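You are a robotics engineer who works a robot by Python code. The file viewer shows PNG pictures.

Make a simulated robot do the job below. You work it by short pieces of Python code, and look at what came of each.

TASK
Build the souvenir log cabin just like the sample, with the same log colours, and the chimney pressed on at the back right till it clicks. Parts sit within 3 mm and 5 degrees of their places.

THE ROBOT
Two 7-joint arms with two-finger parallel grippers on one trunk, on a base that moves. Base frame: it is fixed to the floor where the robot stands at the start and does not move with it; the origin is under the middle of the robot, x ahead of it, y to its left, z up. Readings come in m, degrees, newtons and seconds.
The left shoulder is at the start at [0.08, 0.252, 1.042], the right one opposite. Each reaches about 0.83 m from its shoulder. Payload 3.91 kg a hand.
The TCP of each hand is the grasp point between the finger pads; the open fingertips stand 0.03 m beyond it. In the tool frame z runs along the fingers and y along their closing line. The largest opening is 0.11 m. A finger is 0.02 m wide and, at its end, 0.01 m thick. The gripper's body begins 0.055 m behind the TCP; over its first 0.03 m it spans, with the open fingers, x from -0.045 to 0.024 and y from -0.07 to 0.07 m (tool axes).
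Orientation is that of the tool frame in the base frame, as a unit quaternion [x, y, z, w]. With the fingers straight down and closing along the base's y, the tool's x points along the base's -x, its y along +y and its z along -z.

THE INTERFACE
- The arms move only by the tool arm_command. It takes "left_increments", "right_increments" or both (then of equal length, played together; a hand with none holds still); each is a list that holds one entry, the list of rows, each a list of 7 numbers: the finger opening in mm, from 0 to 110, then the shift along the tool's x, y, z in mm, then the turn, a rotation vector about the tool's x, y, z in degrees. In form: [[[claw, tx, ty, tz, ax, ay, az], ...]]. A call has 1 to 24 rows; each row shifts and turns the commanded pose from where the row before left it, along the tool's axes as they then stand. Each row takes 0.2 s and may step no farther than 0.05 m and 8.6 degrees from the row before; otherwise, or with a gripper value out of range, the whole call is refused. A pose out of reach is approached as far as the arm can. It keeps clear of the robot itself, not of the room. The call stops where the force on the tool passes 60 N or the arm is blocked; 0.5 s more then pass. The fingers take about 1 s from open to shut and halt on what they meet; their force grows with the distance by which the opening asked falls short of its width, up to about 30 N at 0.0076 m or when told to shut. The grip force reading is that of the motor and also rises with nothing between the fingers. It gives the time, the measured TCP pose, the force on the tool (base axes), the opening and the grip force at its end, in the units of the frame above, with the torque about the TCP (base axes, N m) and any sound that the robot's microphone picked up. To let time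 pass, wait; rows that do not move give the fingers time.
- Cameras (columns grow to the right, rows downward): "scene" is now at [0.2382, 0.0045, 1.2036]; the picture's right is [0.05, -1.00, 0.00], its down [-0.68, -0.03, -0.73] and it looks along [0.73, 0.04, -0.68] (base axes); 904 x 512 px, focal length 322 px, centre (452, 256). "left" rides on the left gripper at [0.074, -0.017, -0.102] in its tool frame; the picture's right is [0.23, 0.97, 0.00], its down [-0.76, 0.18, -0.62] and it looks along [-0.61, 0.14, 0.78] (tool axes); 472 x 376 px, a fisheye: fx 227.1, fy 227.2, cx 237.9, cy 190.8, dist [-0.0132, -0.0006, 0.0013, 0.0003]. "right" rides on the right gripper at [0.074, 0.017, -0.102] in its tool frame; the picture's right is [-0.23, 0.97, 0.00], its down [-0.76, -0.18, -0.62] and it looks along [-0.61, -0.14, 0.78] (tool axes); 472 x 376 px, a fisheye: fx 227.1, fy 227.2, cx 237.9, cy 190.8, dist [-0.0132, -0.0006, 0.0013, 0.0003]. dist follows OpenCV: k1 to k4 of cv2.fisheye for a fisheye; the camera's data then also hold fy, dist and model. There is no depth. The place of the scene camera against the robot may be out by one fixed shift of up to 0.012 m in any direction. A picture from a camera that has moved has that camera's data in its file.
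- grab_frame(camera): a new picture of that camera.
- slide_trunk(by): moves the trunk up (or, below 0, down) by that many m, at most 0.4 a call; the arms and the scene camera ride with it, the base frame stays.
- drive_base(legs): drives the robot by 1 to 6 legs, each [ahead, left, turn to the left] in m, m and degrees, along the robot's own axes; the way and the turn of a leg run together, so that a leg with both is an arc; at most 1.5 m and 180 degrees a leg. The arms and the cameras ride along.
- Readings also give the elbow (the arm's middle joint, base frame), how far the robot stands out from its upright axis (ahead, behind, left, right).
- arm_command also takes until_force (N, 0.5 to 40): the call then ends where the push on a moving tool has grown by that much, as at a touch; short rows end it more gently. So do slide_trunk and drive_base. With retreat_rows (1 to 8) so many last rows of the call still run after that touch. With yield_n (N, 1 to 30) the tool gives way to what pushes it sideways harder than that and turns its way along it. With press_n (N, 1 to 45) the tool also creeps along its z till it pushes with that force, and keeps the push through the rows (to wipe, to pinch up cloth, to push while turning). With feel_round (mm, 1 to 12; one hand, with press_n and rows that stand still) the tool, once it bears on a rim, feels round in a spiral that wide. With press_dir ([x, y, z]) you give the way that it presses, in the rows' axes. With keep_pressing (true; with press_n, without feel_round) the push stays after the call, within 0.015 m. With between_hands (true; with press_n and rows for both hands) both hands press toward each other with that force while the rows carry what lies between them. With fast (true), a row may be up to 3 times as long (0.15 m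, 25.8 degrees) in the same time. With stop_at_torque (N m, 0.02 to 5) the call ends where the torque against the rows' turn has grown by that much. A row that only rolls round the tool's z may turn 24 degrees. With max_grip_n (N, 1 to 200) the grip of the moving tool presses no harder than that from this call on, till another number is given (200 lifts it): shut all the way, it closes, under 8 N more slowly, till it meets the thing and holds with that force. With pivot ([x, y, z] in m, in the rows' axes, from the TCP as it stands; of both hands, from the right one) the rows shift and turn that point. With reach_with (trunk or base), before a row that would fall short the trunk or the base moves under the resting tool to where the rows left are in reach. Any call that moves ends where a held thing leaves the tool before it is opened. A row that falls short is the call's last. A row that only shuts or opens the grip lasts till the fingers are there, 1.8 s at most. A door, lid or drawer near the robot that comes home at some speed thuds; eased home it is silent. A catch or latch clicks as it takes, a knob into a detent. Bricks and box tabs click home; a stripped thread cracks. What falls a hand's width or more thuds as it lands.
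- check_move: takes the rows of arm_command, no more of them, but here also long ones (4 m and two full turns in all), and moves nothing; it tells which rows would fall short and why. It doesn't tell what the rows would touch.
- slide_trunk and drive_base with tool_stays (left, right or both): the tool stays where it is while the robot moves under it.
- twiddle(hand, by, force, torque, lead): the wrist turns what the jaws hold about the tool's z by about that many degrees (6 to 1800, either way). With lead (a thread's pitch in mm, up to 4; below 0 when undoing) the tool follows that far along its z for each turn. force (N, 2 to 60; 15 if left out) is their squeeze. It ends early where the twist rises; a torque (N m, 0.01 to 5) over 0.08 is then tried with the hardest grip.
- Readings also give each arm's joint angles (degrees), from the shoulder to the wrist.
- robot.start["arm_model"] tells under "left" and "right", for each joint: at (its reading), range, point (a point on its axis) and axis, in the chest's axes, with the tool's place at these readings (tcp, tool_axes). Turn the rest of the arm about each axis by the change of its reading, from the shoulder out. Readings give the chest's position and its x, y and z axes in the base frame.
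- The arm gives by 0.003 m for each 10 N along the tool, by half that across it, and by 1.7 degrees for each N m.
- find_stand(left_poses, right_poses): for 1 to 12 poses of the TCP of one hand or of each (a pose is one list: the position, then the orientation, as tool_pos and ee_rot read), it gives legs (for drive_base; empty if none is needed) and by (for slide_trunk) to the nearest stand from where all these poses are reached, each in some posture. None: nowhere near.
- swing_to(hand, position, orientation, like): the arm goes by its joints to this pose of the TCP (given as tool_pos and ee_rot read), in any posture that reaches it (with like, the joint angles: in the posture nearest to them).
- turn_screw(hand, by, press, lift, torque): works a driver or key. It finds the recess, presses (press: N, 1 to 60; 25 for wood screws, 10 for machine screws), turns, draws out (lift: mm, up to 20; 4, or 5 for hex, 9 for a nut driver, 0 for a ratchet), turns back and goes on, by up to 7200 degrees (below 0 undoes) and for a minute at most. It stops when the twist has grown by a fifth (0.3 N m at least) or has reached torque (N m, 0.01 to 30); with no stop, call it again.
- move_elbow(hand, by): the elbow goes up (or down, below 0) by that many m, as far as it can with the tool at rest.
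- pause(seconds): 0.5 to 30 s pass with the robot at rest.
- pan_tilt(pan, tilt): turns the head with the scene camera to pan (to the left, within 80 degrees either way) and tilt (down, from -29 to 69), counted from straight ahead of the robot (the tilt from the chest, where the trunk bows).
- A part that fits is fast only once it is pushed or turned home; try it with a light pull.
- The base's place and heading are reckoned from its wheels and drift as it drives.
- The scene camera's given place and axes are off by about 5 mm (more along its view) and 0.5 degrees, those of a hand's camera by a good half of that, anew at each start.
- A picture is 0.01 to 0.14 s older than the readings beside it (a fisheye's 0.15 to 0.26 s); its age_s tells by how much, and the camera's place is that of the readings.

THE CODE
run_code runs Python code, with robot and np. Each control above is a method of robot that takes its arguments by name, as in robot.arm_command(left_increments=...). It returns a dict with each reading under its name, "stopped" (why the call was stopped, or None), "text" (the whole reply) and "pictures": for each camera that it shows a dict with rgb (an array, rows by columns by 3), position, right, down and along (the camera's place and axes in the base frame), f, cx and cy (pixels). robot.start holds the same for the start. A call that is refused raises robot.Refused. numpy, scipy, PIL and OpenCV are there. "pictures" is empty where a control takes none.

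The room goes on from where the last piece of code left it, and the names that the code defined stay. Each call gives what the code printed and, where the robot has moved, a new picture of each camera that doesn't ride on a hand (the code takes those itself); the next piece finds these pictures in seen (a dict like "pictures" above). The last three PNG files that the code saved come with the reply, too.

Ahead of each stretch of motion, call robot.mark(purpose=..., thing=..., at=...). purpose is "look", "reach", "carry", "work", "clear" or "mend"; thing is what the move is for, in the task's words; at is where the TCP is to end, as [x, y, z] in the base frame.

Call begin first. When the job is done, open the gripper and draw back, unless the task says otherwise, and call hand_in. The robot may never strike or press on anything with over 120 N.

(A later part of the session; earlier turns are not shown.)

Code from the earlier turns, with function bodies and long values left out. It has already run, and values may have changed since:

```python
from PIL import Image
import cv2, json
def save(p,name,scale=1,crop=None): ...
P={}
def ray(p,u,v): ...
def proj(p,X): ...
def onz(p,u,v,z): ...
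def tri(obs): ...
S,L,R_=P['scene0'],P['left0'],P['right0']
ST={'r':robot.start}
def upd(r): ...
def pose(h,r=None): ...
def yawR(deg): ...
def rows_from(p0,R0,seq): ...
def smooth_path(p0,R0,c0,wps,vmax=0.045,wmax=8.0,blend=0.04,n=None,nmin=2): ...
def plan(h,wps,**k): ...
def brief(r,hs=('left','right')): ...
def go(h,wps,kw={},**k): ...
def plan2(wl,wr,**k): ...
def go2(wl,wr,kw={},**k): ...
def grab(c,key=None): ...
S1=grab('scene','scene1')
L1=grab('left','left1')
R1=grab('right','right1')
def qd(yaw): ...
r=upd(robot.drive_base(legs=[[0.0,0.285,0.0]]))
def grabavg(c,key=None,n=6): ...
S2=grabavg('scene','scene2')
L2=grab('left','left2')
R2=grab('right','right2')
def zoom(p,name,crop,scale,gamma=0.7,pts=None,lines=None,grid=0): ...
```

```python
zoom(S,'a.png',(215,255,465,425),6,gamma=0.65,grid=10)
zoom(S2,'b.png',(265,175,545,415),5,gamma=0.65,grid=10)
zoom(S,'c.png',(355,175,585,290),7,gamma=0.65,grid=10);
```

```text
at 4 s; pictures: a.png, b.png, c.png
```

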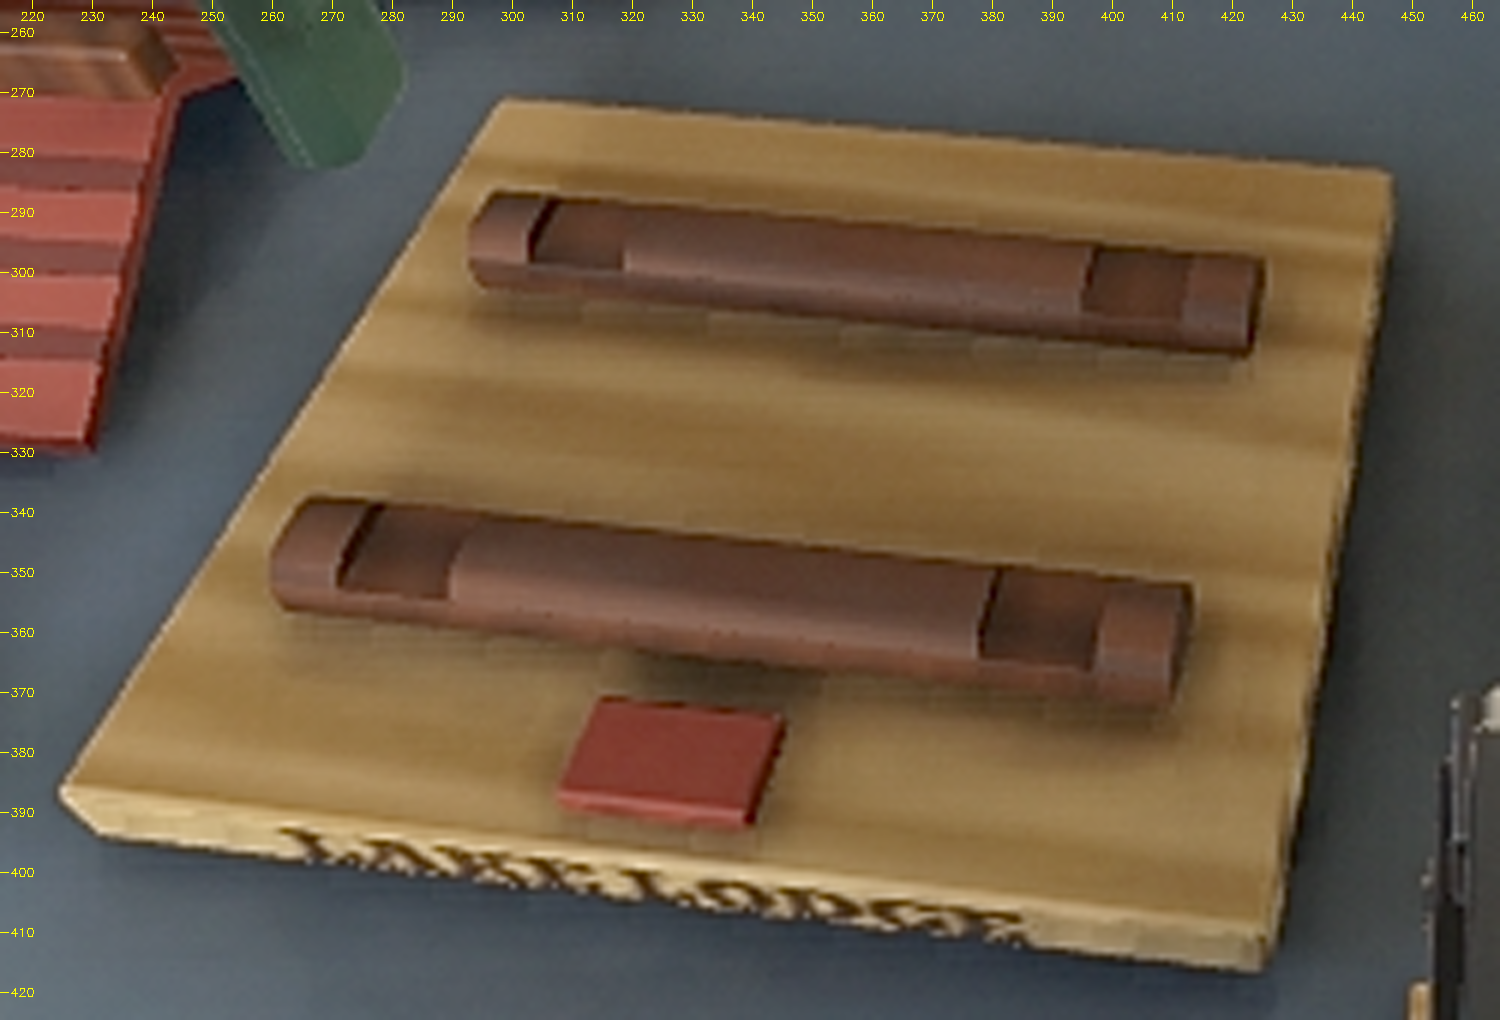

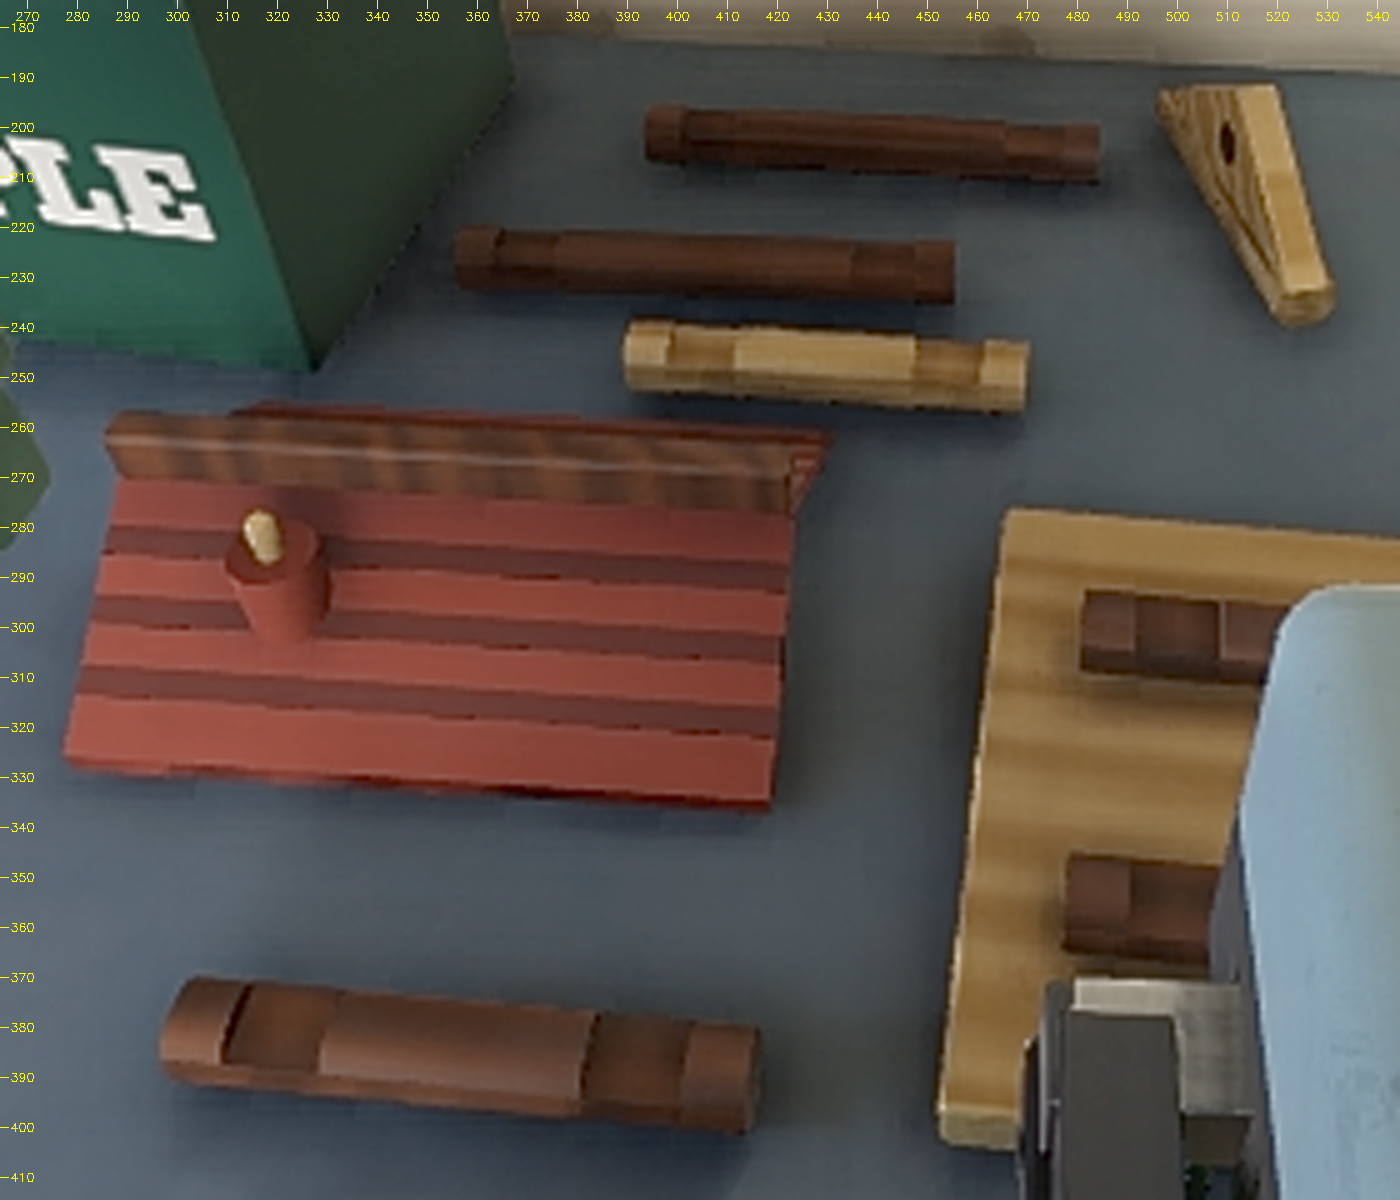

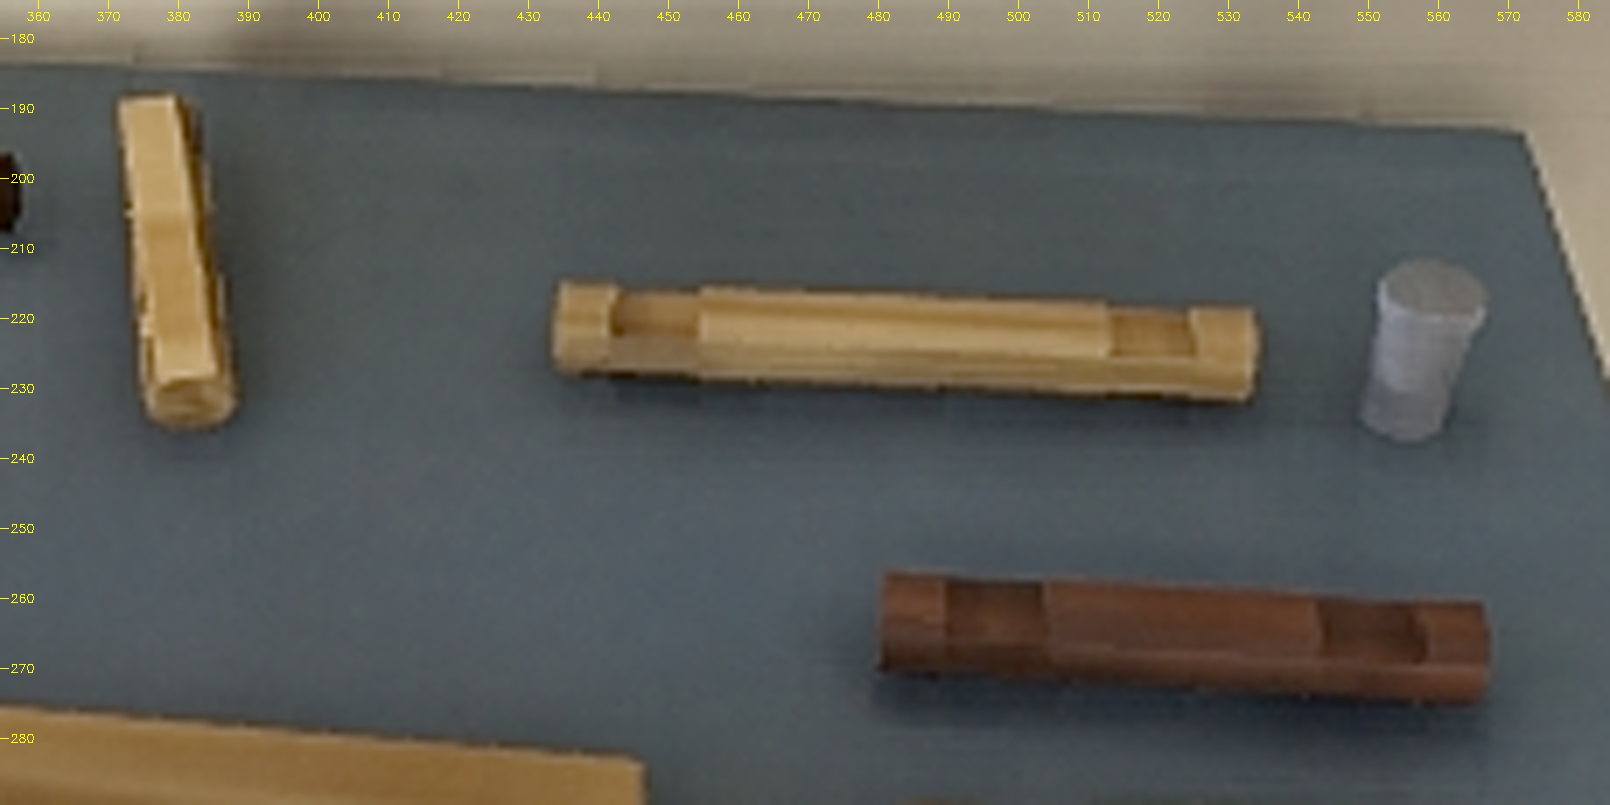

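```python
def zp(crop,s): return lambda x,y:(crop[0]+(x+0.5)/s-0.5,crop[1]+(y+0.5)/s-0.5)
A=zp((215,255),6);B=zp((265,175),5);C=zp((355,175),7)
print('plate BL',tri([(S,*A(503,97)),(S2,*B(1007,508))]))
print('plate FL',tri([(S,*A(57,790)),(S2,*B(938,1105))]))
print('plate FL bottom',tri([(S,*A(100,835)),(S2,*B(940,1142))]))
print('box corner',tri([(S,181.5,244),(S2,*B(315,370))]))
print('roof FR',tri([(S,*A(92,452)),(S2,*B(770,812))]))
print('gable end',tri([(S,*C(190,403)),(S2,*B(1305,305))]))
print('notch FL floor',tri([(S,*A(337,587)),(S2,*B(1128,930))]))
for z in [0.818]:
    c=[onz(S,*A(*q),z) for q in [(57,790),(1270,935),(1393,173),(503,97)]]
    print(np.array(c),[np.linalg.norm(c[i]-c[(i+1)%4]) for i in range(4)],np.mean(c,0))
    print([np.degrees(np.arctan2(*(c[(i+1)%4]-c[i])[1::-1])) for i in range(4)])
z=0.824
for nm,q in dict(FLf=(337,587),FLf2=(450,598),FRf=(978,658),FRf2=(1095,668),BLf=(529,262),BLf2=(625,269),BRf=(1083,311),BRf2=(1182,319)).items(): print(nm,onz(S,*A(*q),z))
for nm,q in dict(a=(280,610),b=(1170,702),c=(480,287),d=(1250,357)).items(): print(nm,onz(S,*A(*q),0.818))
```

```text
plate BL (array([0.6073, 0.2827, 0.8124]), [0.8, 0.8])
plate FL (array([0.407 , 0.2958, 0.8125]), [1.2, 1.2])
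plate FL bottom (array([0.406 , 0.2952, 0.7935]), [1.2, 1.2])
box corner (array([0.6799, 0.545 , 0.7979]), [0.5, 0.5])
roof FR (array([0.4991, 0.3497, 0.7934]), [0.9, 0.9])
gable end (array([0.7318, 0.168 , 0.801 ]), [1.4, 1.4])
notch FL floor (array([0.4471, 0.2495, 0.8276]), [1.3, 1.3])
[[0.4032 0.2913 0.818 ]
 [0.3866 0.0415 0.818 ]
 [0.5845 0.0296 0.818 ]
 [0.6009 0.2783 0.818 ]] [np.float64(0.2503596421987224), np.float64(0.19822574076872643), np.float64(0.2492759174177332), np.float64(0.19807800688743268)] [0.4938 0.1601 0.818 ]
[np.float64(-93.80418708840128), np.float64(-3.4440071663335), np.float64(86.22888441106578), np.float64(176.2427703072151)]
FLf [0.4476 0.2514 0.824 ]
FLf2 [0.4461 0.2257 0.824 ]
FRf [0.4378 0.1085 0.824 ]
FRf2 [0.4367 0.0834 0.824 ]
BLf [0.5387 0.2446 0.824 ]
BLf2 [0.5376 0.2197 0.824 ]
BRf [0.53   0.1026 0.824 ]
BRf2 [0.5288 0.0779 0.824 ]
a [0.4448 0.2652 0.818 ]
b [0.433  0.0676 0.818 ]
c [0.5349 0.2577 0.818 ]
d [0.5226 0.0609 0.818 ]
at 4 s; pictures: none, as the robot has not moved
```

```python
r2=ST['r']
for h in ['left','right']:
    for key,rr in [('0',robot.start),('2',r2)]:
        p,R=pose(h,rr); c=P[h+key]
        print(h,key,R.inv().apply(c['position']-p),R.inv().apply(c['right']),R.inv().apply(c['along']), rr[h+'_ee_rot'])
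g=robot.grab_frame(camera='left'); print(g.keys()); print(g['text'])
for k in ['scene0','scene1','scene2']: print(P[k]['position'],P[k]['right'],P[k]['along'])
for nm,p,a,b in [('dsA',S2,B(170,1030),B(752,1080)),('dsB',S,C(882,622),C(1488,655)),('llB',S,C(556,328),C(1256,356)),('lsA',S2,B(626,355),B(1028,378)),('dl1',S2,B(458,258),B(955,273)),('dl2',S2,B(647,133),B(1101,155))]:
    a=onz(p,*a,0.806);b=onz(p,*b,0.806); print(nm,(a+b)/2,np.linalg.norm(a-b),np.degrees(np.arctan2(*(a-b)[1::-1])))
a,b=plan2([([0.42,0.425,0.92],yawR(86),60)],[([0.635,-0.10,0.92],yawR(-90),60)])
c=robot.check_move(left_increments=[a],right_increments=[b]); print(len(a),c.keys(),c['text'])
```

```text
left 0 [ 0.0729 -0.0161 -0.1025] [0.2261 0.9741 0.0021] [-0.6073  0.1391  0.7822] [-0.001, 1.0, 0.001, 0.0]
left 2 [ 0.074  -0.0179 -0.1014] [0.2285 0.9736 0.0013] [-0.6072  0.1413  0.7819] [-0.001, 1.0, 0.001, 0.0]
right 0 [ 0.0755  0.0181 -0.1023] [-0.2255  0.9742 -0.0031] [-0.608  -0.1381  0.7819] [0.001, 1.0, -0.001, 0.0]
right 2 [ 0.074   0.0163 -0.1022] [-0.2258  0.9742 -0.003 ] [-0.6083 -0.1386  0.7816] [0.0, 1.0, 0.0, 0.0]
dict_keys(['stopped', 'text', 'taken', 'pictures'])
taken
[0.2382 0.0045 1.2036] [ 0.048  -0.9988  0.    ] [ 0.7288  0.035  -0.6839]
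[0.2374 0.0061 1.2047] [ 0.0481 -0.9988  0.0013] [ 0.729   0.0342 -0.6836]
[0.2385 0.2874 1.2046] [ 0.05   -0.9988 -0.0003] [ 0.7287  0.0367 -0.6839]
dsA [0.4178 0.418  0.806 ] 0.15067527549227175 87.92715365941102
dsB [ 0.643  -0.1011  0.806 ] 0.14977383589878546 88.284778530877
llB [ 0.7612 -0.0344  0.806 ] 0.2015868592519599 88.98258644181621
lsA [0.6832 0.3513 0.806 ] 0.15056842144318625 87.95466171076308
dl1 [0.7411 0.4053 0.806 ] 0.1995497845794497 90.07079802151529
dl2 [0.83   0.3456 0.806 ] 0.19999588893705142 87.94938431199189
13 dict_keys(['stopped', 'text', 'every row is in reach', 'pictures']) every row is in reach
at 4 s; pictures: scene
```

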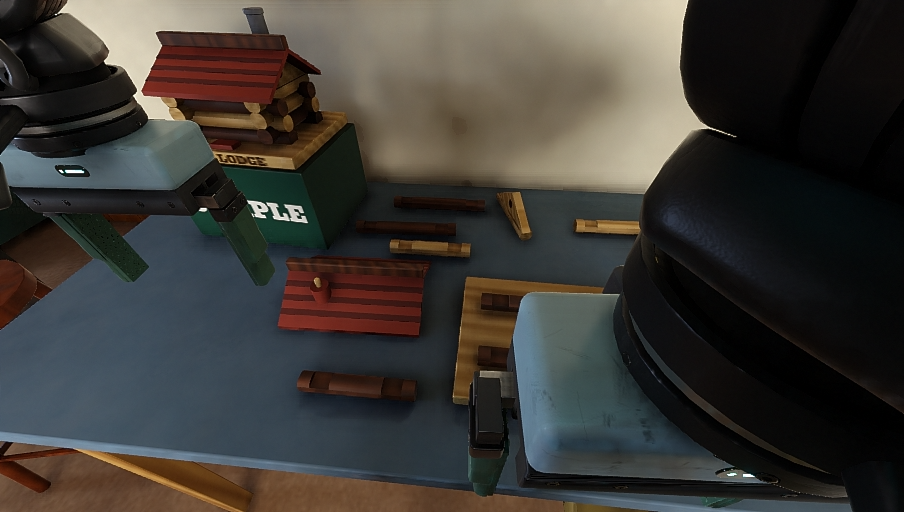

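```python
LOG=[]
def snap(key,cams=('scene','left','right'),n=4):
    for c in cams: grabavg(c,c+key,n)
    for c in cams:
        if c!='scene': LOG.append((c,key,ST['r']))
LOG+= [('left','0',robot.start),('right','0',robot.start),('left','2',r2),('right','2',r2)]
robot.mark(purpose='reach',thing='dark short logs',at=[0.418,0.418,0.90])
r=go2([([0.418,0.418,0.90],yawR(88),56)],[([0.643,-0.101,0.90],yawR(-91.7),56)])
print(r['stands out'],r['chest position'])
snap('3')
zoom(P['left3'],'left.png',(0,0,472,376),3,grid=20);zoom(P['right3'],'right.png',(0,0,472,376),3,grid=20);
for c in ['left','right','scene']: print(P[c+'3']['position'],P[c+'3']['right'],P[c+'3']['along'])
```

```text
t 7.3 stopped None
  left [0.4188 0.4196 0.8991] ypr [88.2  0.   0.2] F [-0.8, -1.0, -0.5] M [0.02, -0.01, 0.01] w 0.0577 gf 0.0 q [-27.2, 145.0, 65.6, 122.4, -72.4, 72.4, -12.4] elb [0.3366, 0.7045, 1.1739]
  right [ 0.6434 -0.0985  0.8977] ypr [-91.6   0.    0. ] F [-0.1, 1.2, 0.5] M [0.0, 0.02, -0.02] w 0.0551 gf 0.1 q [125.6, 42.7, -85.4, 62.2, -91.4, 96.1, -68.9] elb [0.3442, -0.1726, 1.0568]
  | left joints allow a turn about the tool's z of: [160.0, -180.0]
  | right joints allow a turn about the tool's z of: [240.0, -100.0]
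  | stops so far: 1
[0.699, 0.315, 0.494, 0.521] [0.0639, 0.2833, 1.0538]
[0.4347 0.3447 1.0009] [-0.9806 -0.196   0.0039] [-0.1252  0.6112 -0.7815]
[ 0.6614 -0.0257  1.0006] [ 0.9676 -0.2524  0.    ] [-0.1572 -0.6024 -0.7825]
[0.2386 0.288  1.2044] [ 0.0501 -0.9987  0.    ] [ 0.7287  0.0365 -0.6839]
at 7 s; pictures: scene, left.png, right.png
```

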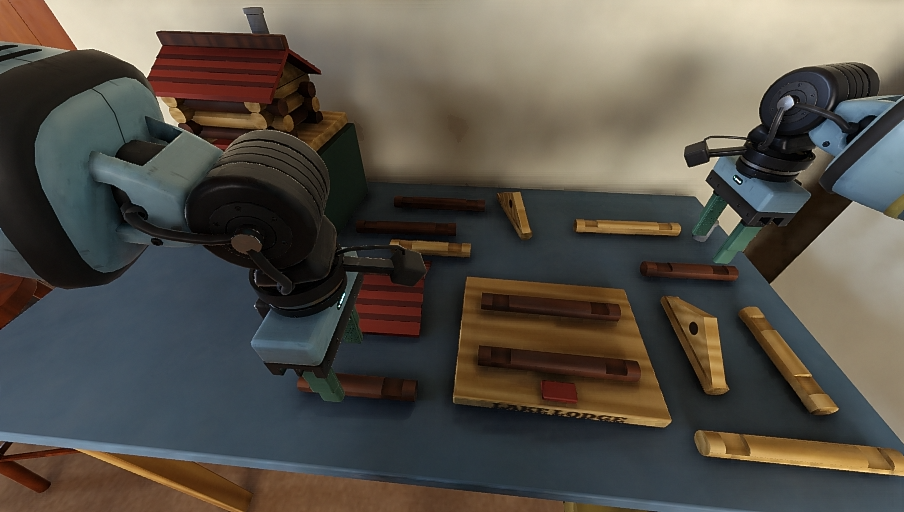

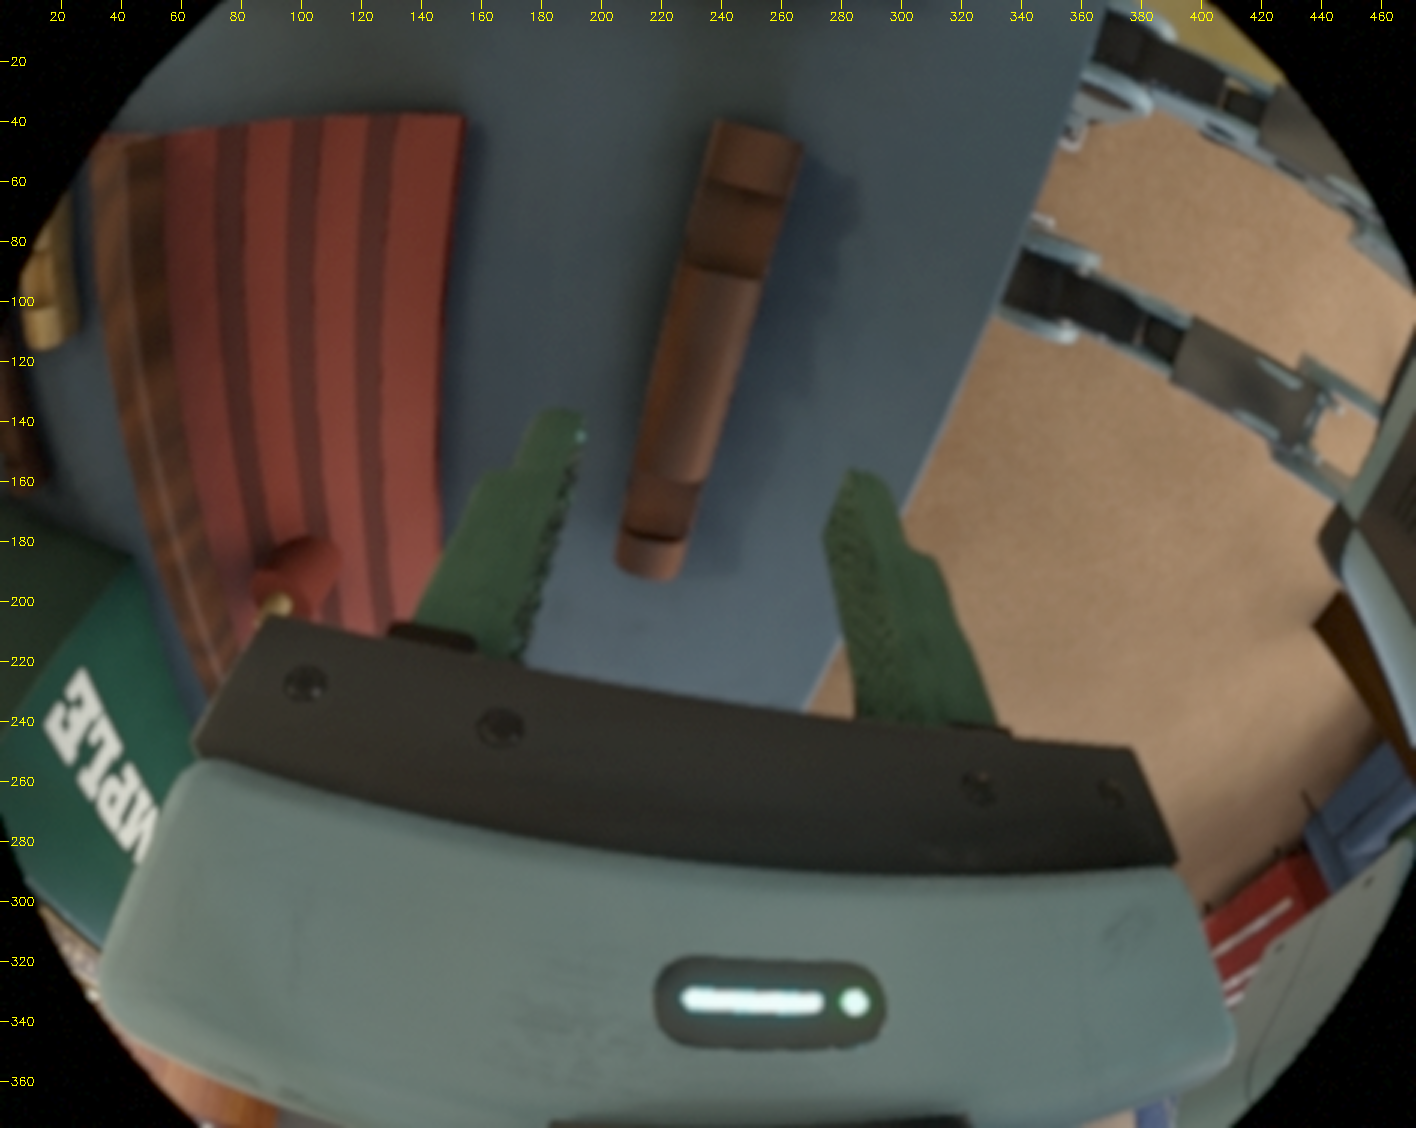

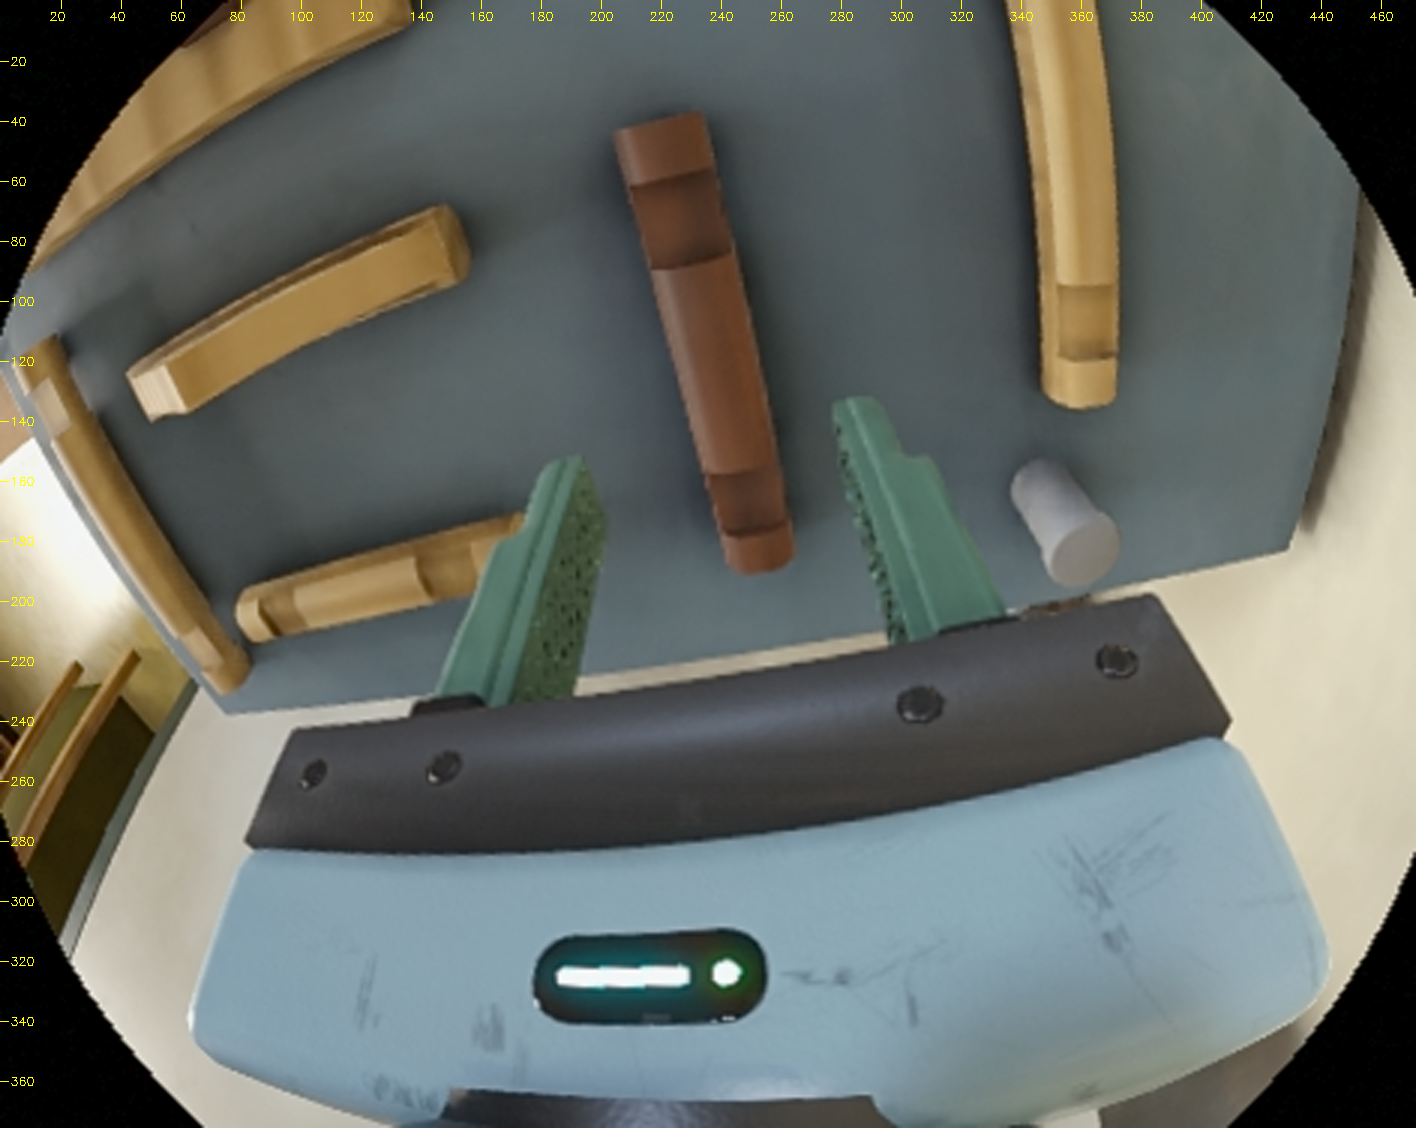

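```python
S3=P['scene3']
zoom(S3,'a.png',(630,180,904,490),4,gamma=0.7,grid=10)
zoom(P['right3'],'b.png',(20,20,300,230),5,gamma=0.7,grid=10)
zoom(P['left0'],'c.png',(10,50,110,170),8,gamma=0.7,grid=10);
```

```text
at 7 s; pictures: a.png, b.png, c.png
```

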